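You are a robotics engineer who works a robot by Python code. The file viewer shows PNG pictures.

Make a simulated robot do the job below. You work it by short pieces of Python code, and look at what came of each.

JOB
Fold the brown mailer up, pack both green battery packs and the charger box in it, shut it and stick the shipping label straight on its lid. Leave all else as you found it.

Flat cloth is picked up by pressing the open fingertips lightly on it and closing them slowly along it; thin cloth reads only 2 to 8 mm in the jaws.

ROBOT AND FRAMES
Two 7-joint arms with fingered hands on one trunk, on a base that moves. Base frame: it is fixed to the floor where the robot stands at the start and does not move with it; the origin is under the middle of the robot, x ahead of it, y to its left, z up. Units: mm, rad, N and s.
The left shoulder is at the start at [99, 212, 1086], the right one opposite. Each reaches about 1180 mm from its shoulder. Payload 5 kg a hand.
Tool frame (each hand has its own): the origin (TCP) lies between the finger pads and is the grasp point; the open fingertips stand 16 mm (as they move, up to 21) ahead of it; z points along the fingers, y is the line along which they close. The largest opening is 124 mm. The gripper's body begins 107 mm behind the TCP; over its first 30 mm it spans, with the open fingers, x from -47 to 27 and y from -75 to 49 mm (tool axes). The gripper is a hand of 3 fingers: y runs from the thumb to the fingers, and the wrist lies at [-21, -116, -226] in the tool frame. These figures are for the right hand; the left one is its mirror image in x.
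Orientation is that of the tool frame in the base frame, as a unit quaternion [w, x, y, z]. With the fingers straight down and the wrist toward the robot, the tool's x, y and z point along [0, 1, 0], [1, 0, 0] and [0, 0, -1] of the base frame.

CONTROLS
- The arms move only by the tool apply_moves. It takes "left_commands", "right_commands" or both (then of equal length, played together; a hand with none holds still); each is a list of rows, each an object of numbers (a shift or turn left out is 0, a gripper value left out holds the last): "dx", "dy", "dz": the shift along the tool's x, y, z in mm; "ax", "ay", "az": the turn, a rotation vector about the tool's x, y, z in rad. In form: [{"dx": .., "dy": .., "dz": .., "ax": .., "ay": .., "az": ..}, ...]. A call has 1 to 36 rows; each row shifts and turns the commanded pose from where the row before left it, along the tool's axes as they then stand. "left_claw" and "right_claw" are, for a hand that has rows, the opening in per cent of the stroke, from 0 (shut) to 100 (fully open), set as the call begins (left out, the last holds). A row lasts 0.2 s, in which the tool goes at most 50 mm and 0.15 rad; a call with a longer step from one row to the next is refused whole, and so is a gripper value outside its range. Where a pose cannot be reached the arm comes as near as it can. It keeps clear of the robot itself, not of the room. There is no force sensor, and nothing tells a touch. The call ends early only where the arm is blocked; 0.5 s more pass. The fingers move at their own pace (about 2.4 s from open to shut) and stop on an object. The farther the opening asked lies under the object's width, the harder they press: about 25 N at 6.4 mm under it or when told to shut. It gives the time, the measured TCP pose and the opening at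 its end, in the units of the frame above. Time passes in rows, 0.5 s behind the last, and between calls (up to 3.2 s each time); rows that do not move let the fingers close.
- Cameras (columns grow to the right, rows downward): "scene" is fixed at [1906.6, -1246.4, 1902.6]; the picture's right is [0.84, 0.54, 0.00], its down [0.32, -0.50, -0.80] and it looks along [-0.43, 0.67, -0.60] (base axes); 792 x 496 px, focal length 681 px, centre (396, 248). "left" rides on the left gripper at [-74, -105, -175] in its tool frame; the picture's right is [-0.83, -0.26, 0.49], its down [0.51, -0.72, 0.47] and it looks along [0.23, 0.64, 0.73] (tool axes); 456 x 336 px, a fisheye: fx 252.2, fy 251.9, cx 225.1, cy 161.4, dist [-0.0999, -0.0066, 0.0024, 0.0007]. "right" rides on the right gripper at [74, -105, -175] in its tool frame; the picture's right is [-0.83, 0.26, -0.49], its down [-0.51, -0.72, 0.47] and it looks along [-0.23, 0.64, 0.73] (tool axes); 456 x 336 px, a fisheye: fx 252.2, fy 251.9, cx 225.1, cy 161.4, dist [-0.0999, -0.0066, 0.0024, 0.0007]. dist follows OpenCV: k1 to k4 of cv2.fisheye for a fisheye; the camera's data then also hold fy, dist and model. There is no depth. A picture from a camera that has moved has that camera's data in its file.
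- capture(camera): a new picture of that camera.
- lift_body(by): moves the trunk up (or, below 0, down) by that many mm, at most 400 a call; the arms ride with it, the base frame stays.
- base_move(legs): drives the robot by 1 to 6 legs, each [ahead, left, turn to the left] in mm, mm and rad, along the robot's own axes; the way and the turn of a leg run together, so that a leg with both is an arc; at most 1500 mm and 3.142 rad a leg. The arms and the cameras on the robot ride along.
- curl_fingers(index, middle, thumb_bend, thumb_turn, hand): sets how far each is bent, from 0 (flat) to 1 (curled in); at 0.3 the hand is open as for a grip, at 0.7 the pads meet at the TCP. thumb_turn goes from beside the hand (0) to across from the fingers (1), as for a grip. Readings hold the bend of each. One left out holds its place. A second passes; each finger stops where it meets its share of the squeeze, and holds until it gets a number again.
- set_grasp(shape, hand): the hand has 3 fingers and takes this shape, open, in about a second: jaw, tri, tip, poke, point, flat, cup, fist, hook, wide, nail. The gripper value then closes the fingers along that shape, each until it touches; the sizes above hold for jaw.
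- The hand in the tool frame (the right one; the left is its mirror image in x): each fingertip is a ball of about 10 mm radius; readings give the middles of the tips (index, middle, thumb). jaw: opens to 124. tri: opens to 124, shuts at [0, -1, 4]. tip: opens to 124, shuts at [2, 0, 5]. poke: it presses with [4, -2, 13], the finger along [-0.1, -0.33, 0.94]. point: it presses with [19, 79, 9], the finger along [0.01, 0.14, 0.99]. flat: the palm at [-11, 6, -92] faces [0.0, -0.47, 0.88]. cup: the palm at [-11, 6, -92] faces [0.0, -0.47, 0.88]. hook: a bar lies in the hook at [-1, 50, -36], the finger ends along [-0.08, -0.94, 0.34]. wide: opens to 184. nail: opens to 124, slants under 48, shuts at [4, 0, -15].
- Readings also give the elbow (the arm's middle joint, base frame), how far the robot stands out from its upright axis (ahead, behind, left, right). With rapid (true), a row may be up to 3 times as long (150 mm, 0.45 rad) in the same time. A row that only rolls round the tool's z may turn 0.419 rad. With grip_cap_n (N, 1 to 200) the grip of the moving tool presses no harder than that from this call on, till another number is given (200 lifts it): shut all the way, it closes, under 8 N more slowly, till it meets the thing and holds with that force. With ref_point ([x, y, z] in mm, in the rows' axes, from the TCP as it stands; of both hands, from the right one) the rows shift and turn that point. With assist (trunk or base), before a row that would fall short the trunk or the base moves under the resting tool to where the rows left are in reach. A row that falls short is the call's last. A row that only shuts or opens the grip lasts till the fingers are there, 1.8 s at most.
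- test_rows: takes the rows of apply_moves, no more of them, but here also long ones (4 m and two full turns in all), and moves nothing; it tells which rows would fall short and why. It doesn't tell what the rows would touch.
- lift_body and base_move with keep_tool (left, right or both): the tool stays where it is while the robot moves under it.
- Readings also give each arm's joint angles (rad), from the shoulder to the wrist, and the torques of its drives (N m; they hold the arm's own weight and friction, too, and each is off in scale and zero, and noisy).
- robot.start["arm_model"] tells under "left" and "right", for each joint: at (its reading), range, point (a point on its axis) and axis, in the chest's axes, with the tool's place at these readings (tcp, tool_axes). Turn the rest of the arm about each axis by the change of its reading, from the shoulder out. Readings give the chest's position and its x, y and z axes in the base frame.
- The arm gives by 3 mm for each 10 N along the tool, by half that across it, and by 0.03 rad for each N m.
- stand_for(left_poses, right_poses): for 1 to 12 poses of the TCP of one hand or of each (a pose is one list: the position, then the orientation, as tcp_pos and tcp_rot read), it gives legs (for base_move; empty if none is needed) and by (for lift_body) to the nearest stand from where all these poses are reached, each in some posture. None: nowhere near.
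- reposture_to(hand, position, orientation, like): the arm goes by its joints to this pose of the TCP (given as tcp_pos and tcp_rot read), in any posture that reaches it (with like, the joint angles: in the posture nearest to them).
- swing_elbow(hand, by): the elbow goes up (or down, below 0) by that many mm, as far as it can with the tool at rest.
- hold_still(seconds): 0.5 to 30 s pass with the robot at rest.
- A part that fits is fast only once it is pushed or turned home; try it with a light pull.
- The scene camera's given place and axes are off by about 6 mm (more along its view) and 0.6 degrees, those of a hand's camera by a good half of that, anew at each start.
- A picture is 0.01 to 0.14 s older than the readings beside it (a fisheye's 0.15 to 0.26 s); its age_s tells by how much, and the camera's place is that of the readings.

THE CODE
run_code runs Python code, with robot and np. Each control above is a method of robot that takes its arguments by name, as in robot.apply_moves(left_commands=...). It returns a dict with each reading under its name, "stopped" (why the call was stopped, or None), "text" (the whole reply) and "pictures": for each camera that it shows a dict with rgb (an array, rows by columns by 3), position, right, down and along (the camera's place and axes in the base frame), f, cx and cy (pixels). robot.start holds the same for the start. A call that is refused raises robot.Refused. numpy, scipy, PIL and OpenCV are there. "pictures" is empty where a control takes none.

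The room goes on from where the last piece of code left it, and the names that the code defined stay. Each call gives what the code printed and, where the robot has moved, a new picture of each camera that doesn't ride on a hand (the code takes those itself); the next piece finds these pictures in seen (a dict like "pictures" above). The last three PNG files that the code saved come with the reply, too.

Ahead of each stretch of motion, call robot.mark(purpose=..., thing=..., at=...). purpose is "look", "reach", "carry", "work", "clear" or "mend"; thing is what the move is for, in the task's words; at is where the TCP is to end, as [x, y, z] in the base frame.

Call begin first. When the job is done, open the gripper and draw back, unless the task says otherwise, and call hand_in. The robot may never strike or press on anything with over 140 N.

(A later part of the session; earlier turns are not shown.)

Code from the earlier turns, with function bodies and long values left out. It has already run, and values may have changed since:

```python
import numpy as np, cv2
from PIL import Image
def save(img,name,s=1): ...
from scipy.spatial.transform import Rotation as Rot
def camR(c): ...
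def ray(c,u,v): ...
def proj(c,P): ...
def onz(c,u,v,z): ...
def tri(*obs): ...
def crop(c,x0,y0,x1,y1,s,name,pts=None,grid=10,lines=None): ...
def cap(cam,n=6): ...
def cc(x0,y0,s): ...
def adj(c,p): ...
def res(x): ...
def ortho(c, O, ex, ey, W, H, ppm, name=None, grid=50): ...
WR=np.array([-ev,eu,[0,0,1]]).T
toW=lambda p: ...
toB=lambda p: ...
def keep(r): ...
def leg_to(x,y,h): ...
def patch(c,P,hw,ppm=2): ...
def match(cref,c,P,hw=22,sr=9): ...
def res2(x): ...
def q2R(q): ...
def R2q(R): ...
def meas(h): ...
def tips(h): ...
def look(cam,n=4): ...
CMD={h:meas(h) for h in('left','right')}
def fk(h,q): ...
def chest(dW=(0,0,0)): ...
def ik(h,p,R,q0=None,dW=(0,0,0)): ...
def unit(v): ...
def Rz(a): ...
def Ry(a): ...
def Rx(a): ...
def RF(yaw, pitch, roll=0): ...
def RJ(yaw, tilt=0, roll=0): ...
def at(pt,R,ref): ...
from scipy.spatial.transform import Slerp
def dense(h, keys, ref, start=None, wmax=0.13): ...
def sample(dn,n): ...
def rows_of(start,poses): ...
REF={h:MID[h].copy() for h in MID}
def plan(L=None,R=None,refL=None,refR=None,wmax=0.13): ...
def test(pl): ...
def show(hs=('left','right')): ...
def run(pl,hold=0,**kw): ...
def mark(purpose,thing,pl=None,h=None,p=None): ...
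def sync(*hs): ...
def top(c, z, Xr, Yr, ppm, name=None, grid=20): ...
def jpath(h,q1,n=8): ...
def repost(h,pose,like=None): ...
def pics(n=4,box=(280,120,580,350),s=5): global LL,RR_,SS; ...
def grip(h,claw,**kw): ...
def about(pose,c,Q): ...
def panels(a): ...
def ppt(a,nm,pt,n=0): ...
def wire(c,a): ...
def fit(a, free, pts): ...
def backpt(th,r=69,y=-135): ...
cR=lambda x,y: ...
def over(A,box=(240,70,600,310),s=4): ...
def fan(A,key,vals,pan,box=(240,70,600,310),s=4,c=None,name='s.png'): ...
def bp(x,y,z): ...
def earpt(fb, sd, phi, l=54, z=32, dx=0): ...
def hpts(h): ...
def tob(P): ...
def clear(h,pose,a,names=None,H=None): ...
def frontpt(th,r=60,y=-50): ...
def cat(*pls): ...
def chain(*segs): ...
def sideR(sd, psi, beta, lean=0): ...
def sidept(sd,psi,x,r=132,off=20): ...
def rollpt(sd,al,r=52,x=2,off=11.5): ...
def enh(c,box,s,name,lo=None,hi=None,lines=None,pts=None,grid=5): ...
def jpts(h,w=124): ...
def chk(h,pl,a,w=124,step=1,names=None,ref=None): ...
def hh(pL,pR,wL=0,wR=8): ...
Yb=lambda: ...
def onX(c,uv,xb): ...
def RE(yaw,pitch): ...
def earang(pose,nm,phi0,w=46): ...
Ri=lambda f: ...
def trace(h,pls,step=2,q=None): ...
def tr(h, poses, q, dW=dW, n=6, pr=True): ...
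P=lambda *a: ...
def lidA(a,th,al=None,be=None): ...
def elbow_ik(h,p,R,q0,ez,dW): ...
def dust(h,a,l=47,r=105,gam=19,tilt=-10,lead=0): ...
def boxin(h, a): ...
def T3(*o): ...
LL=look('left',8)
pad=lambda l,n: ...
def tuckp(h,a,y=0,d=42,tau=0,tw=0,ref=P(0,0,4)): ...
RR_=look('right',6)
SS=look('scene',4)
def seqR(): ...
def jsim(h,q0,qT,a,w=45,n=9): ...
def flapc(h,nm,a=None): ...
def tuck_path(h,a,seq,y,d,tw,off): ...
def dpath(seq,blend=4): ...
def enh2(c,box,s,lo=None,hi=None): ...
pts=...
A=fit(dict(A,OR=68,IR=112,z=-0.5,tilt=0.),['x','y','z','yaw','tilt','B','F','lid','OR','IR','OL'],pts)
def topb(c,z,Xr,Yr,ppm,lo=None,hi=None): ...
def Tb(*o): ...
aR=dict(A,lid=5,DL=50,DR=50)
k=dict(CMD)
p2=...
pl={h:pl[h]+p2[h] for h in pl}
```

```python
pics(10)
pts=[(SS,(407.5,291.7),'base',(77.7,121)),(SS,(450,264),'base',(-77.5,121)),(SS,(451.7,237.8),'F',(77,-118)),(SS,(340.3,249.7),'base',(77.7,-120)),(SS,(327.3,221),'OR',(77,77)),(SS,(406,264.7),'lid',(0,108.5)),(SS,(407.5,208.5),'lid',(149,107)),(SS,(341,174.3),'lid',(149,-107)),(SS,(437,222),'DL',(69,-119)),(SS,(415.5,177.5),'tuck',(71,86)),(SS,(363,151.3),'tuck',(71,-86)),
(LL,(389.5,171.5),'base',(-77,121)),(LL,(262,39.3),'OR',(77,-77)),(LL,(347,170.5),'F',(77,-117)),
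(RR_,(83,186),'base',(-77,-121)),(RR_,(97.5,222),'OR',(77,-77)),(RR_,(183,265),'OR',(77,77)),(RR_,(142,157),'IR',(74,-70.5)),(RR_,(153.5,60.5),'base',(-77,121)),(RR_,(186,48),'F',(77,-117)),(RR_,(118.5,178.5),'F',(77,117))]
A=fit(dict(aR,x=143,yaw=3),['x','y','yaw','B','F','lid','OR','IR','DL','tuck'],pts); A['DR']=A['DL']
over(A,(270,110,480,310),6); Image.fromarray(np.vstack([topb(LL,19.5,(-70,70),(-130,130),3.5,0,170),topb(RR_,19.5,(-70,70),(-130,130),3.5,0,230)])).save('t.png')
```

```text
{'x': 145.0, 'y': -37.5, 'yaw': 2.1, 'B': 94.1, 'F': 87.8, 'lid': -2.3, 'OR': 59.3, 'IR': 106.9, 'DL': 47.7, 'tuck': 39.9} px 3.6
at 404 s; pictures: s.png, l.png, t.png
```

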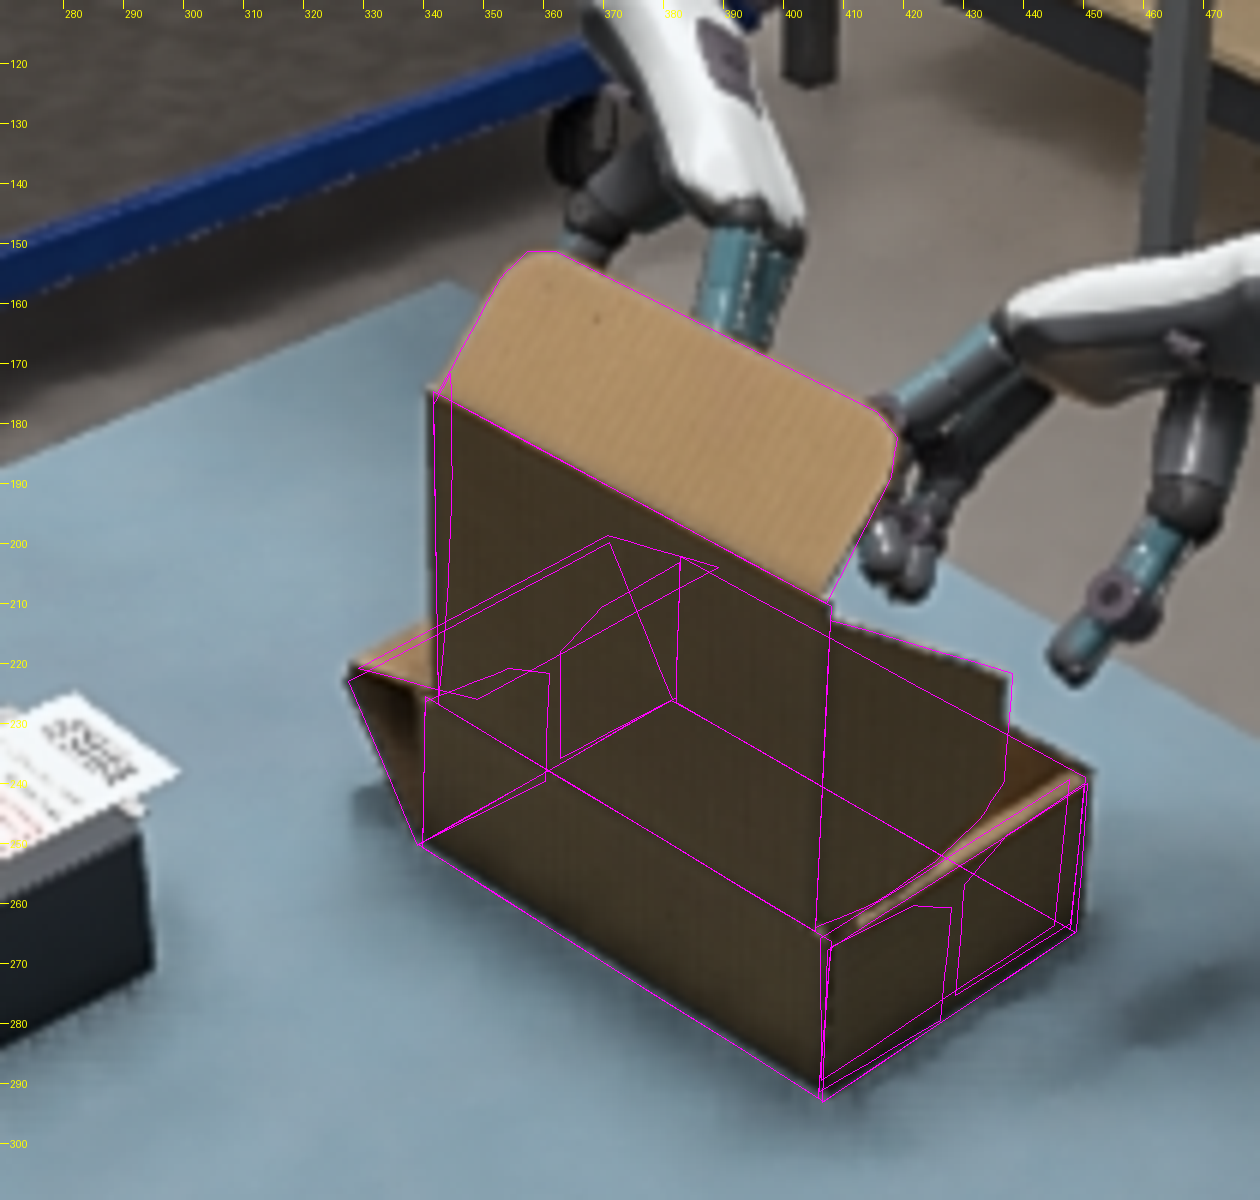

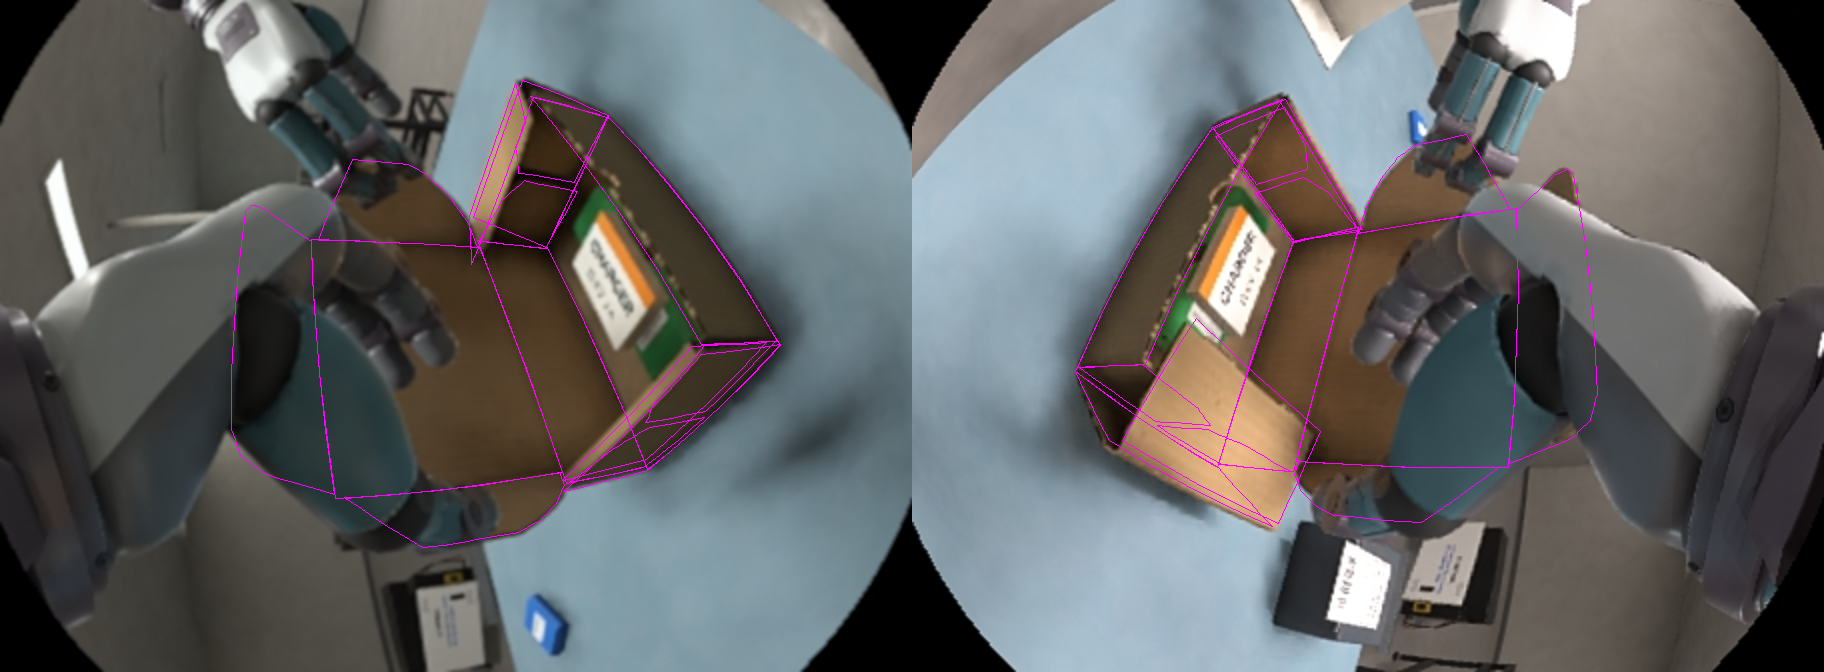

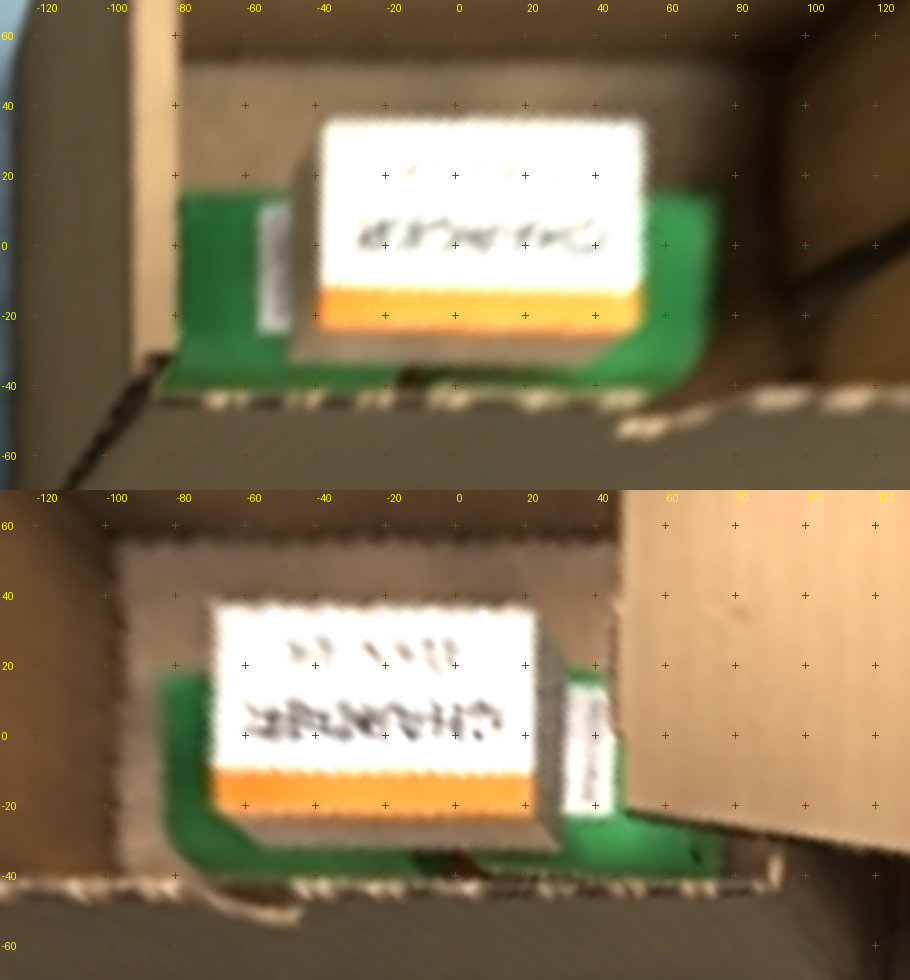

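```python
A.update(B=92.5,lid=0,x=144.,y=-37.,DR=44)
Rp=Yb()@Ry(-11)@RJ(90,-18); F95=P(-3.5,57.5,4.5)
K=[(bp(-22,-66,128),Slerp([0,1],Rot.from_matrix([CMD['right'][1],Rp]))(0.7).as_matrix(),25),(bp(-12,-62,100),Rp,20),(bp(-12,-72,62),None,20),(bp(-12,-86,32),None,16),(bp(-12,-91,15),None,9)]
pl=plan(R=K,refR=F95); chk('right',pl,A,95,1,ref=F95); print([hh(CMD['left'],p,62,95)[0] for p in pl['right']]); test(pl); trace('right',pl['right'],3)
```

```text
[-20. -67. 159.] [('IR', 55, 0), ('DR', 56, 8), ('lid', 67, 4)] low 143
[-22. -66. 145.] [('IR', 42, 0), ('DR', 55, 8), ('tuck', 58, 13)] low 130
[-22. -66. 130.] [('IR', 30, 0), ('tuck', 46, 13), ('DR', 52, 8)] low 116
[-16. -64. 113.] [('IR', 18, 0), ('tuck', 36, 15), ('DR', 43, 8)] low 100
[-12. -62.  95.] [('IR', 11, 0), ('tuck', 21, 15), ('DR', 36, 9)] low 82
[-12. -67.  76.] [('IR', 10, 4), ('tuck', 30, 15), ('DR', 37, 10)] low 64
[-12. -73.  59.] [('IR', 15, 5), ('OR', 26, 8), ('FR', 33, 0)] low 46
[-12. -80.  45.] [('IR', 16, 5), ('OR', 22, 8), ('FR', 26, 0)] low 33
[-12. -86.  32.] [('IR', 14, 6), ('base', 18, 0), ('FR', 20, 0)] low 19
[-12. -89.  23.] [('base', 10, 0), ('IR', 15, 6), ('FR', 17, 0)] low 11
[-12. -91.  15.] [('base', 2, 0), ('IR', 11, 3), ('FR', 15, 0)] low 3
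[71, 71, 73, 75, 73, 83, 95, 108, 118, 124, 130]
11 rows: every row is in reach
right fingertips at the last pose, as now bent (base frame): [[1080.0, -37.0, 871.0], [1077.0, -60.0, 875.0], [1004.0, -24.0, 899.0]]
[ -34. -122.  165.] [ 1.4  1.  -1.6  2.2  0.8 -0.8 -0.2] 0.0 elbow [-168. -655.  440.] wrist [  -0. -250.  374.]
[ -25. -118.  131.] [ 1.5  0.8 -1.6  2.   1.2 -1.  -0.4] 0.0 elbow [-104. -602.  447.] wrist [  81. -206.  377.]
[ -20. -127.   80.] [ 1.4  0.8 -1.7  1.9  1.2 -1.  -0.5] 0.0 elbow [ -96. -589.  428.] wrist [ 103. -206.  329.]
[ -20. -142.   44.] [ 1.4  0.8 -1.7  1.9  1.2 -0.9 -0.5] 0.0 elbow [-105. -593.  414.] wrist [ 104. -221.  294.]
at 404 s; pictures: scene
```

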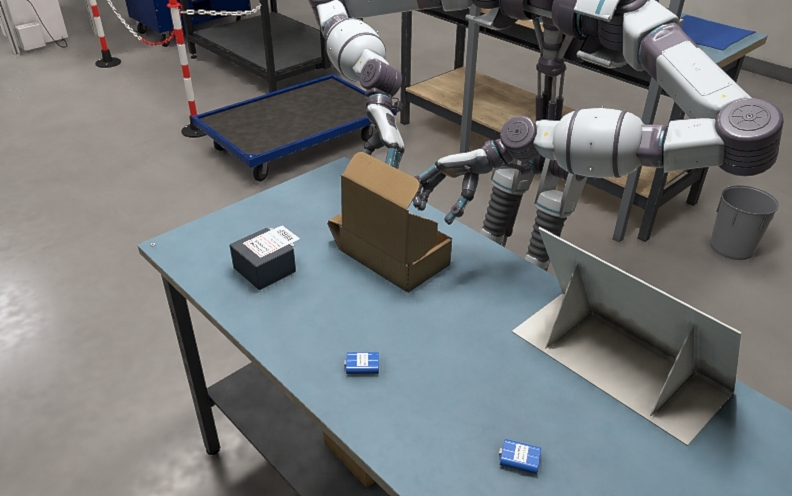

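```python
REF['right']=F95
mark('mend','green battery pack in the way of the right wall',pl,'right'); run({'right':pl['right'][:5]},right_claw=76,grip_cap_n=17)
print(tob(tips('right')).round(1)); pics(8); over(A,(270,110,480,310),6); enh(LL,(200,20,340,140),8,'c.png',grid=10,lines=wire(LL,A))
```

```text
t 405.2 rows 5
right tcp [ 126.9 -152.4  118.5] off [-1.7  0.9  3. ] rot mrad [1.2 0.7 4.1] ref off [-1.9  1.   3.1] w 94.1 [0.4, 0.4, 0.4, 0.99]
   tips [[120.7, -100.6, 95.2], [143.8, -99.2, 99.4], [126.6, -208.6, 131.9]] elbow [ -88. -585.  458.] q [1.522, 0.77, -1.705, 1.965, 1.309, -1.004, -0.421]
[[ -25.6  -62.7   95.2]
 [  -2.5  -62.1   99.4]
 [ -23.5 -170.8  131.9]]
at 405 s; pictures: scene, s.png, l.png, c.png
```

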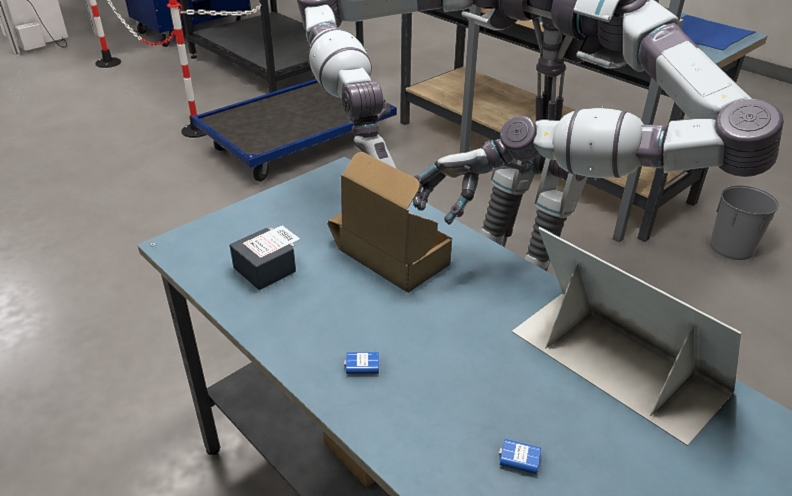

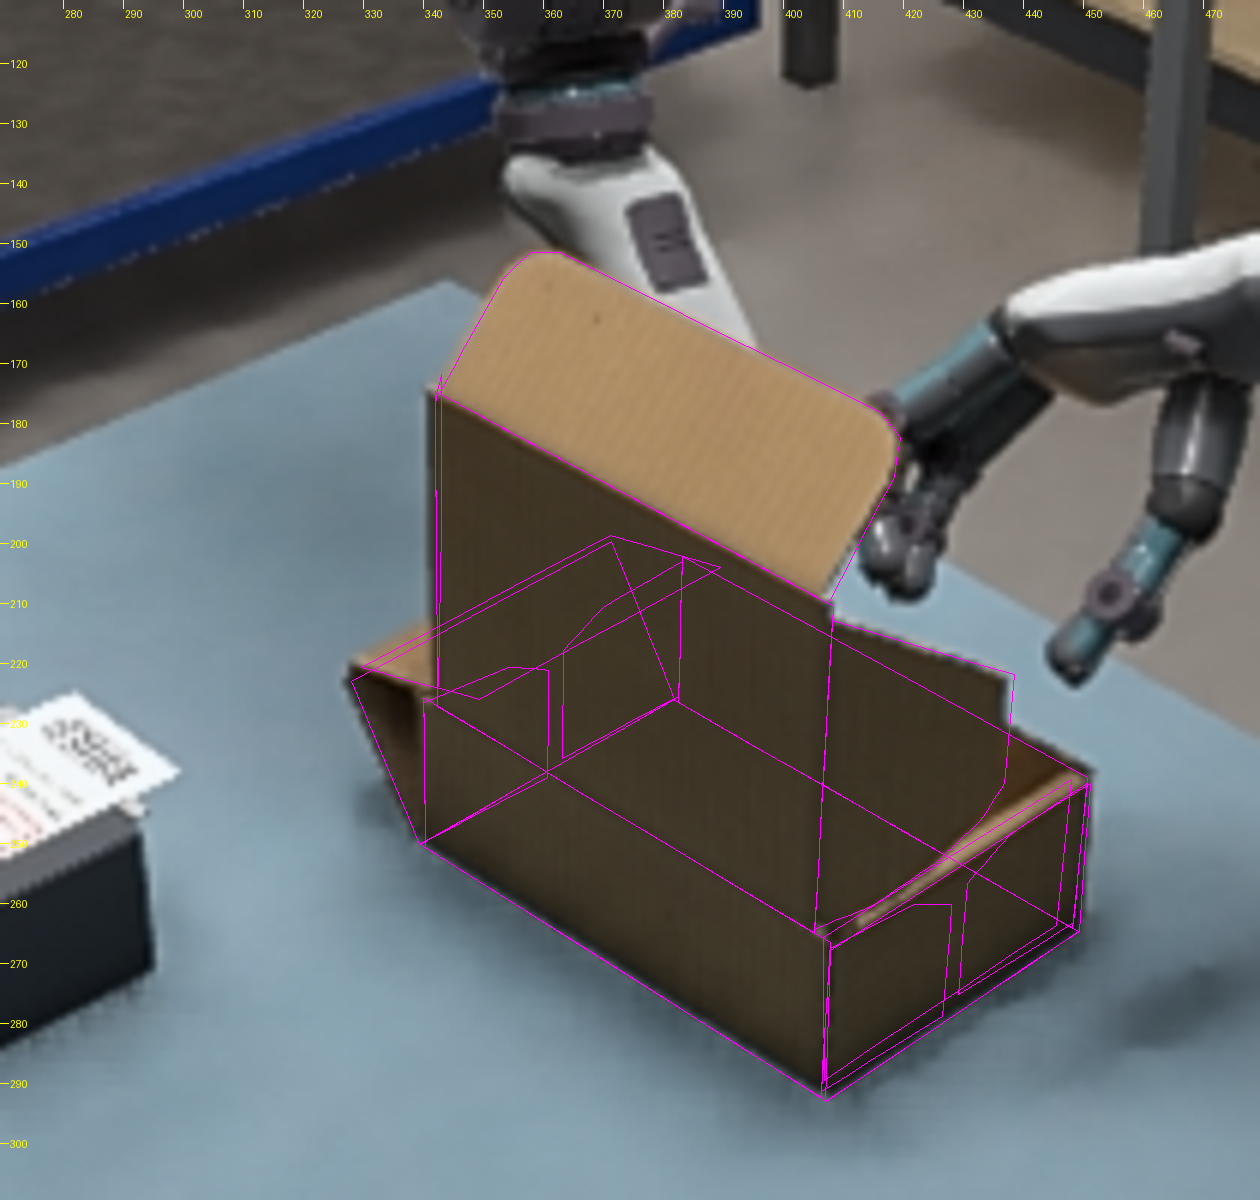

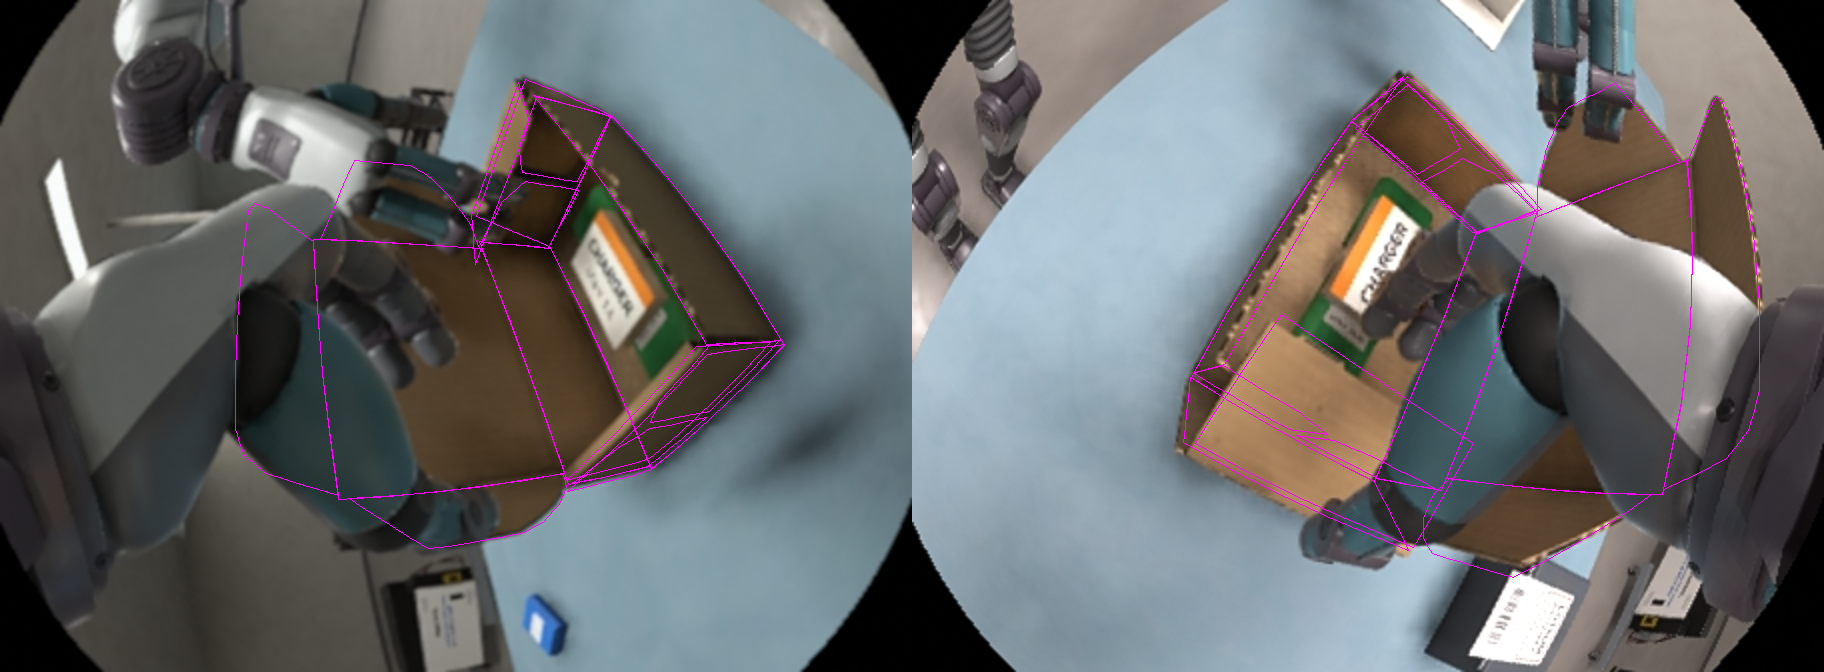

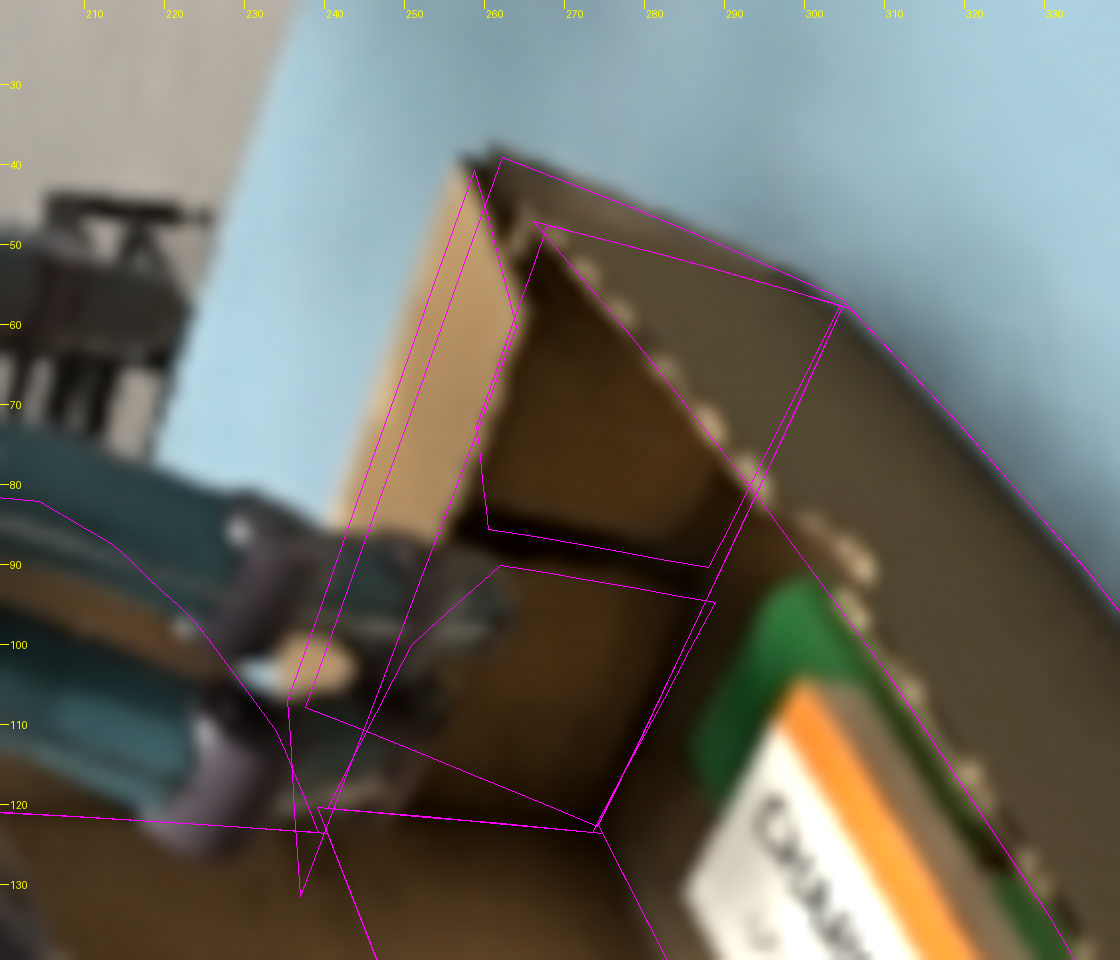

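```python
pl=chain(dict(R=[(bp(-10,-73,60),None,20),(bp(-10,-87,30),None,16),(bp(-10,-92,13),None,8)]),dict(R=[(bp(-10,-74,13),None,4.5)]))
mark('mend','green battery pack in the way of the right wall',pl,'right'); run(pl)
print(tob(tips('right')).round(1)); pics(8); over(A,(270,110,480,310),6); Image.fromarray(np.vstack([topb(LL,19.5,(-70,70),(-130,130),3.5,0,170),topb(RR_,19.5,(-70,70),(-130,130),3.5,0,230)])).save('t.png')
```

```text
t 407.9 rows 11
right tcp [ 133.9 -164.7   39. ] off [3.  0.1 5. ] rot mrad [12.4 -3.4 -2.7] ref off [3.2 0.4 5.7] w 94.6 [0.4, 0.39, 0.4, 0.99]
   tips [[128.2, -112.6, 16.3], [152.0, -110.9, 20.8], [133.2, -221.1, 51.8]] elbow [ -91. -582.  418.] q [1.417, 0.759, -1.744, 1.88, 1.23, -0.901, -0.464]
[[ -18.5  -75.    16.3]
 [   5.3  -74.1   20.8]
 [ -17.4 -183.5   51.8]]
at 408 s; pictures: scene, s.png, l.png, t.png
```

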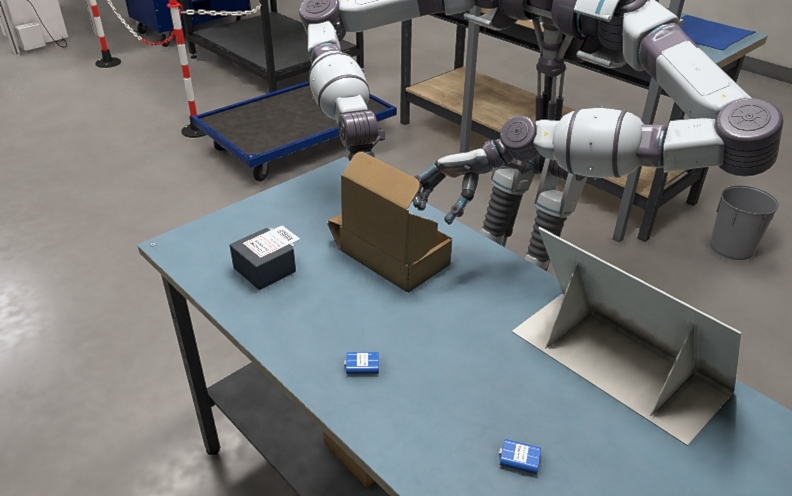

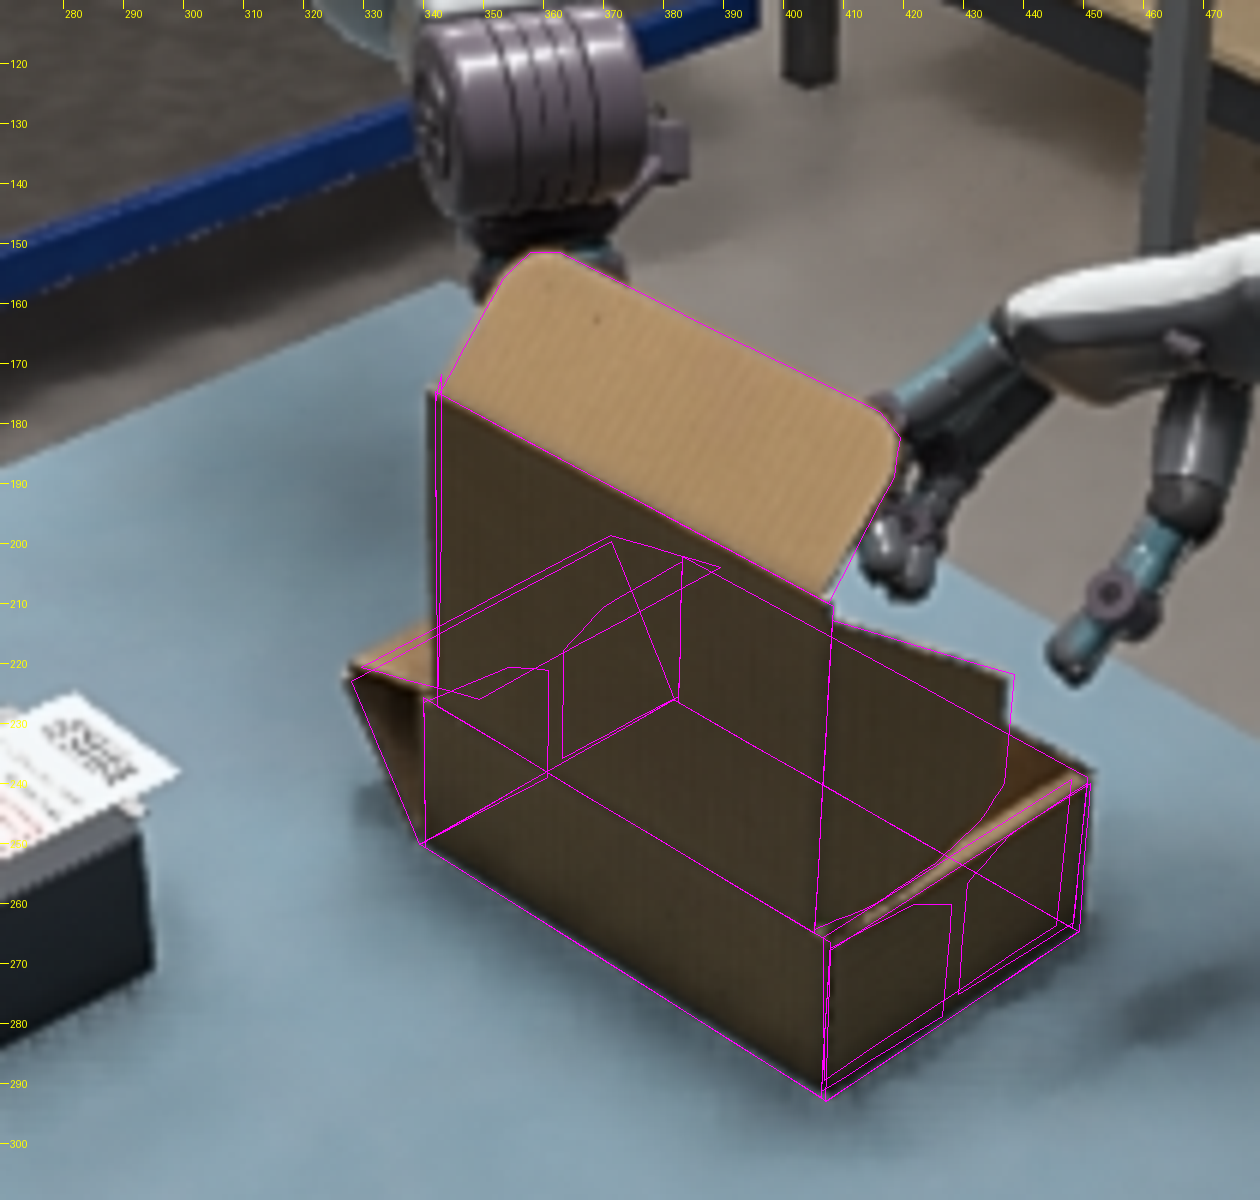

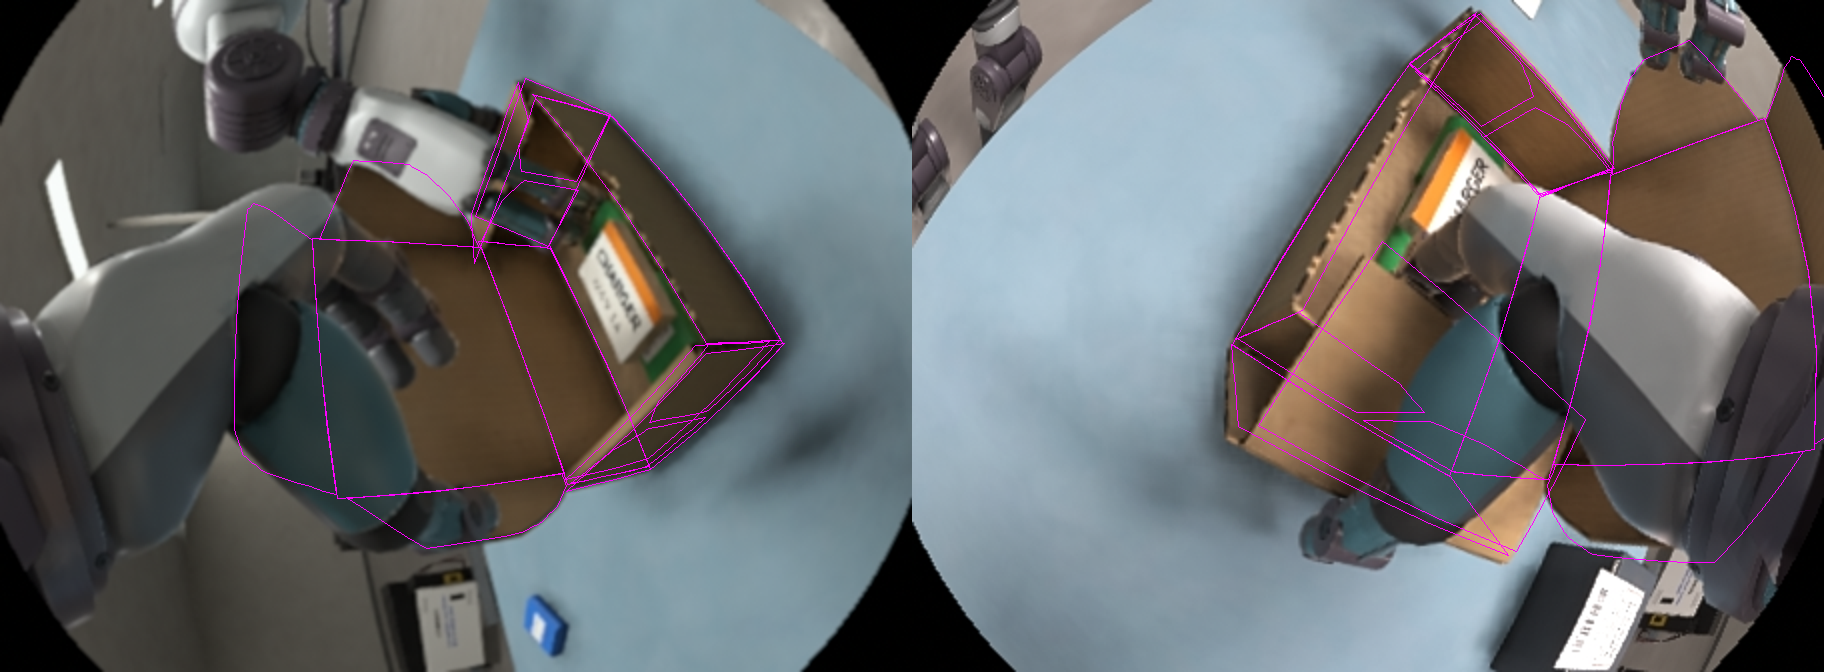

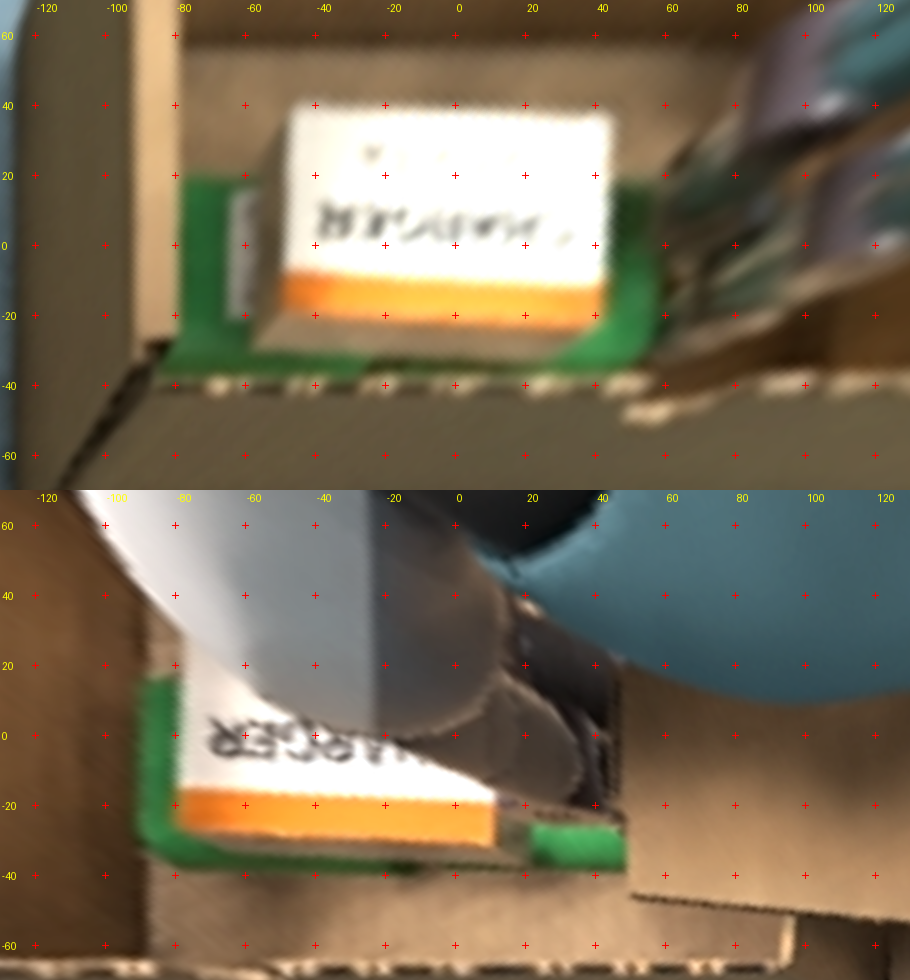

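```python
import inspect
names='keep meas tips show sync P pad RJ RE RF at plan chain cat test run mark grip repost ik trace tr elbow_ik jsim jpts chk clear hh look pics over enh enh2 crop top topb T3 Tb fit panels ppt wire flapc dust lidA dpath tuckp tuck_path bp tob Yb toW toB'.split()
pics(); over(A,(270,110,480,310),6); show(); print(tob(tips('right')).round(1))
```

```text
left tcp [119.2  71.3 186. ] off [-4.4 -4.5  1.9] rot mrad [ 0.  -2.  -0.4] ref off [-4.4 -4.5  1.9] w 62.2 [0.5, 0.5, 0.5, 1.0]
   tips [[120.8, 31.4, 176.7], [136.5, 31.5, 195.5], [117.0, 113.4, 182.8]] elbow [-216.  572.  447.] q [1.335, 1.159, -1.634, 2.334, 0.38, -0.614, -0.014]
right tcp [ 133.9 -164.7   39. ] off [3.  0.1 5. ] rot mrad [12.4 -3.4 -2.7] ref off [3.2 0.4 5.7] w 94.6 [0.4, 0.39, 0.4, 0.99]
   tips [[128.2, -112.6, 16.3], [152.0, -110.9, 20.8], [133.2, -221.1, 51.8]] elbow [ -91. -582.  418.] q [1.417, 0.759, -1.744, 1.88, 1.23, -0.901, -0.464]
[[ -18.5  -75.    16.3]
 [   5.3  -74.1   20.8]
 [ -17.4 -183.5   51.8]]
at 408 s; pictures: s.png, l.png
```

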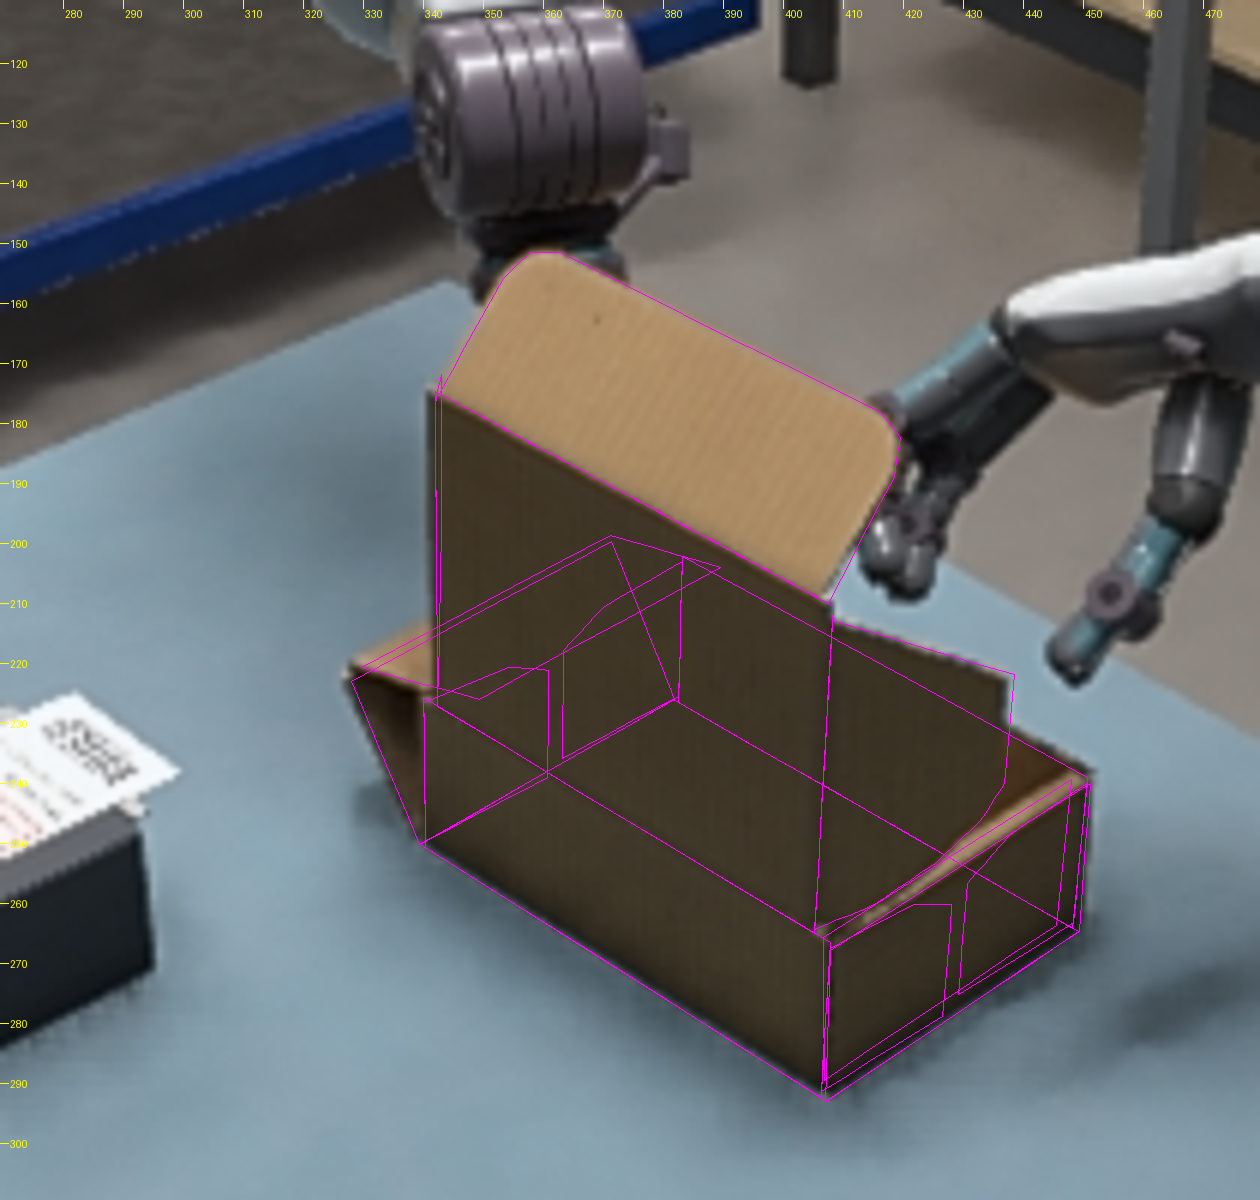

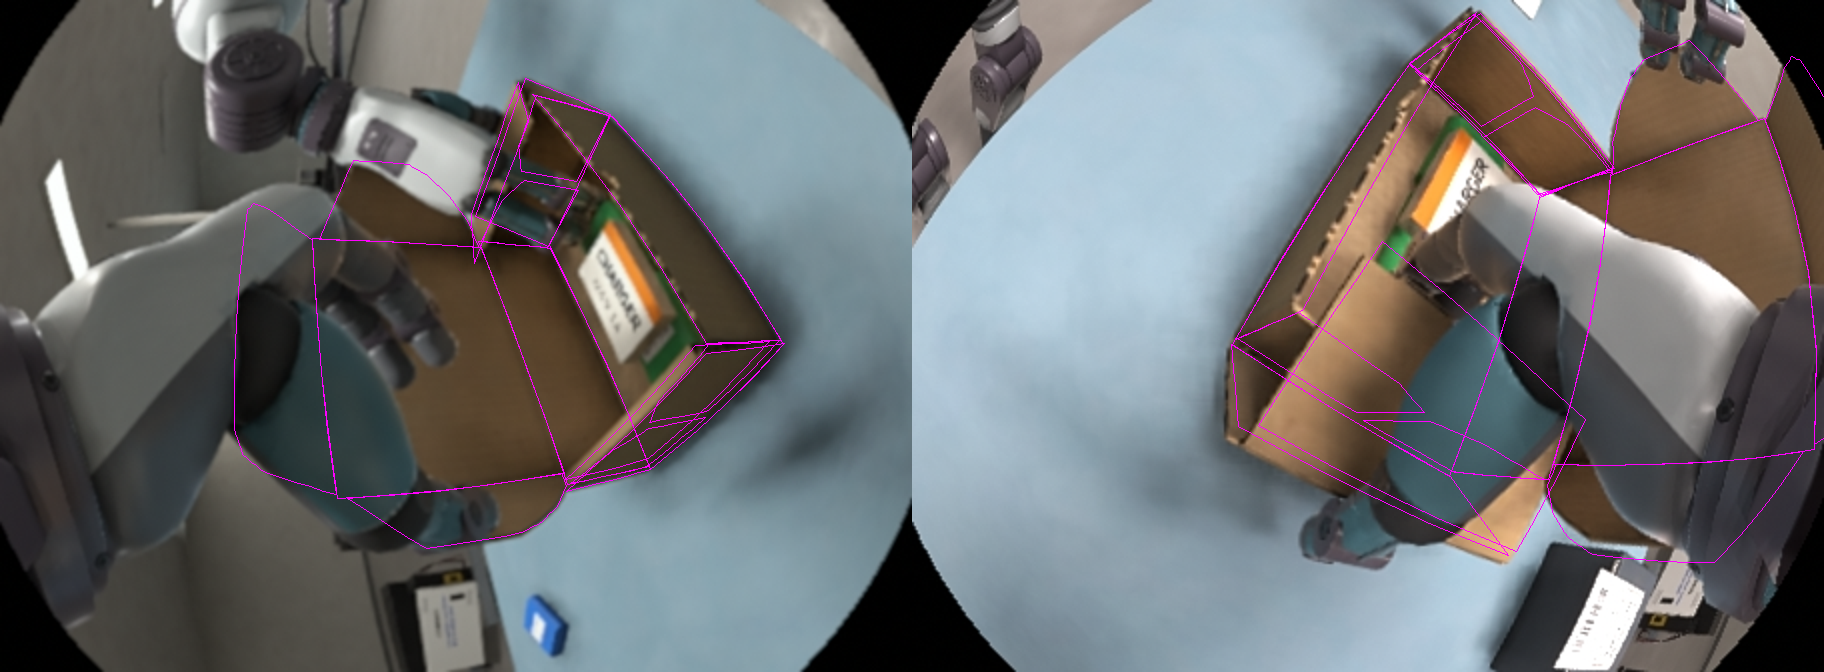

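```python
a=enh2(LL,(200,20,420,260),4,0,200); b=enh2(RR_,(130,40,350,300),4,0,255)
h=max(a.shape[0],b.shape[0]); f=lambda x:np.pad(x,((0,h-x.shape[0]),(0,0),(0,0)))
Image.fromarray(np.hstack([f(a),f(b)])).save('l.png')
save(SS['rgb'],'s.png',2)
print(robot.start['text'][:3000] if 'text' in robot.start else robot.start.keys())
```

```text
time_s: 0.0
left_tcp_pos: [746.8, 187.6, 1095.9]
left_tcp_rot: [0.001, 0.707, 0.707, 0.0]
left_gripper_width: 123.5
left_shape: jaw
left_bend: [0.3, 0.3, 0.3, 0.97]
left_fingertips: [[-9.2, 71.4, 4.7], [15.5, 70.9, 5.6], [0.2, -71.8, 1.9]]
left_joint angles: [1.915, 0.641, -0.616, 1.936, 0.948, -2.011, 0.794]
left_joint torques: [42.38, 5.71, 15.62, 3.48, -1.46, 1.22, -0.22]
left_elbow: [486.9, 480.0, 999.8]
right_tcp_pos: [544.4, -359.5, 1061.0]
right_tcp_rot: [0.0, 0.707, 0.707, 0.0]
right_gripper_width: 123.9
right_shape: jaw
right_bend: [0.3, 0.3, 0.3, 0.97]
right_fingertips: [[8.9, 71.2, 3.6], [-15.6, 72.2, 5.4], [-1.1, -71.8, 1.5]]
right_joint angles: [0.918, 1.925, 0.087, 2.353, 1.613, -1.134, 0.852]
right_joint torques: [12.99, 27.89, 13.68, -9.07, -0.81, 1.0, 0.19]
right_elbow: [83.9, -656.5, 1258.8]
trunk travel left (down, up): [-275.0, 288.0]
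robot x, y, heading: [1.5, 0.8, -0.002]
stands out: [842.0, 297.0, 576.0, 754.0]
chest position: [83.2, 0.2, 1097.7]
chest axes: [[0.8074, 0.0, -0.59], [0.0, 1.0, 0.0], [0.59, 0.0, 0.8074]]
at 408 s; pictures: l.png, s.png
```

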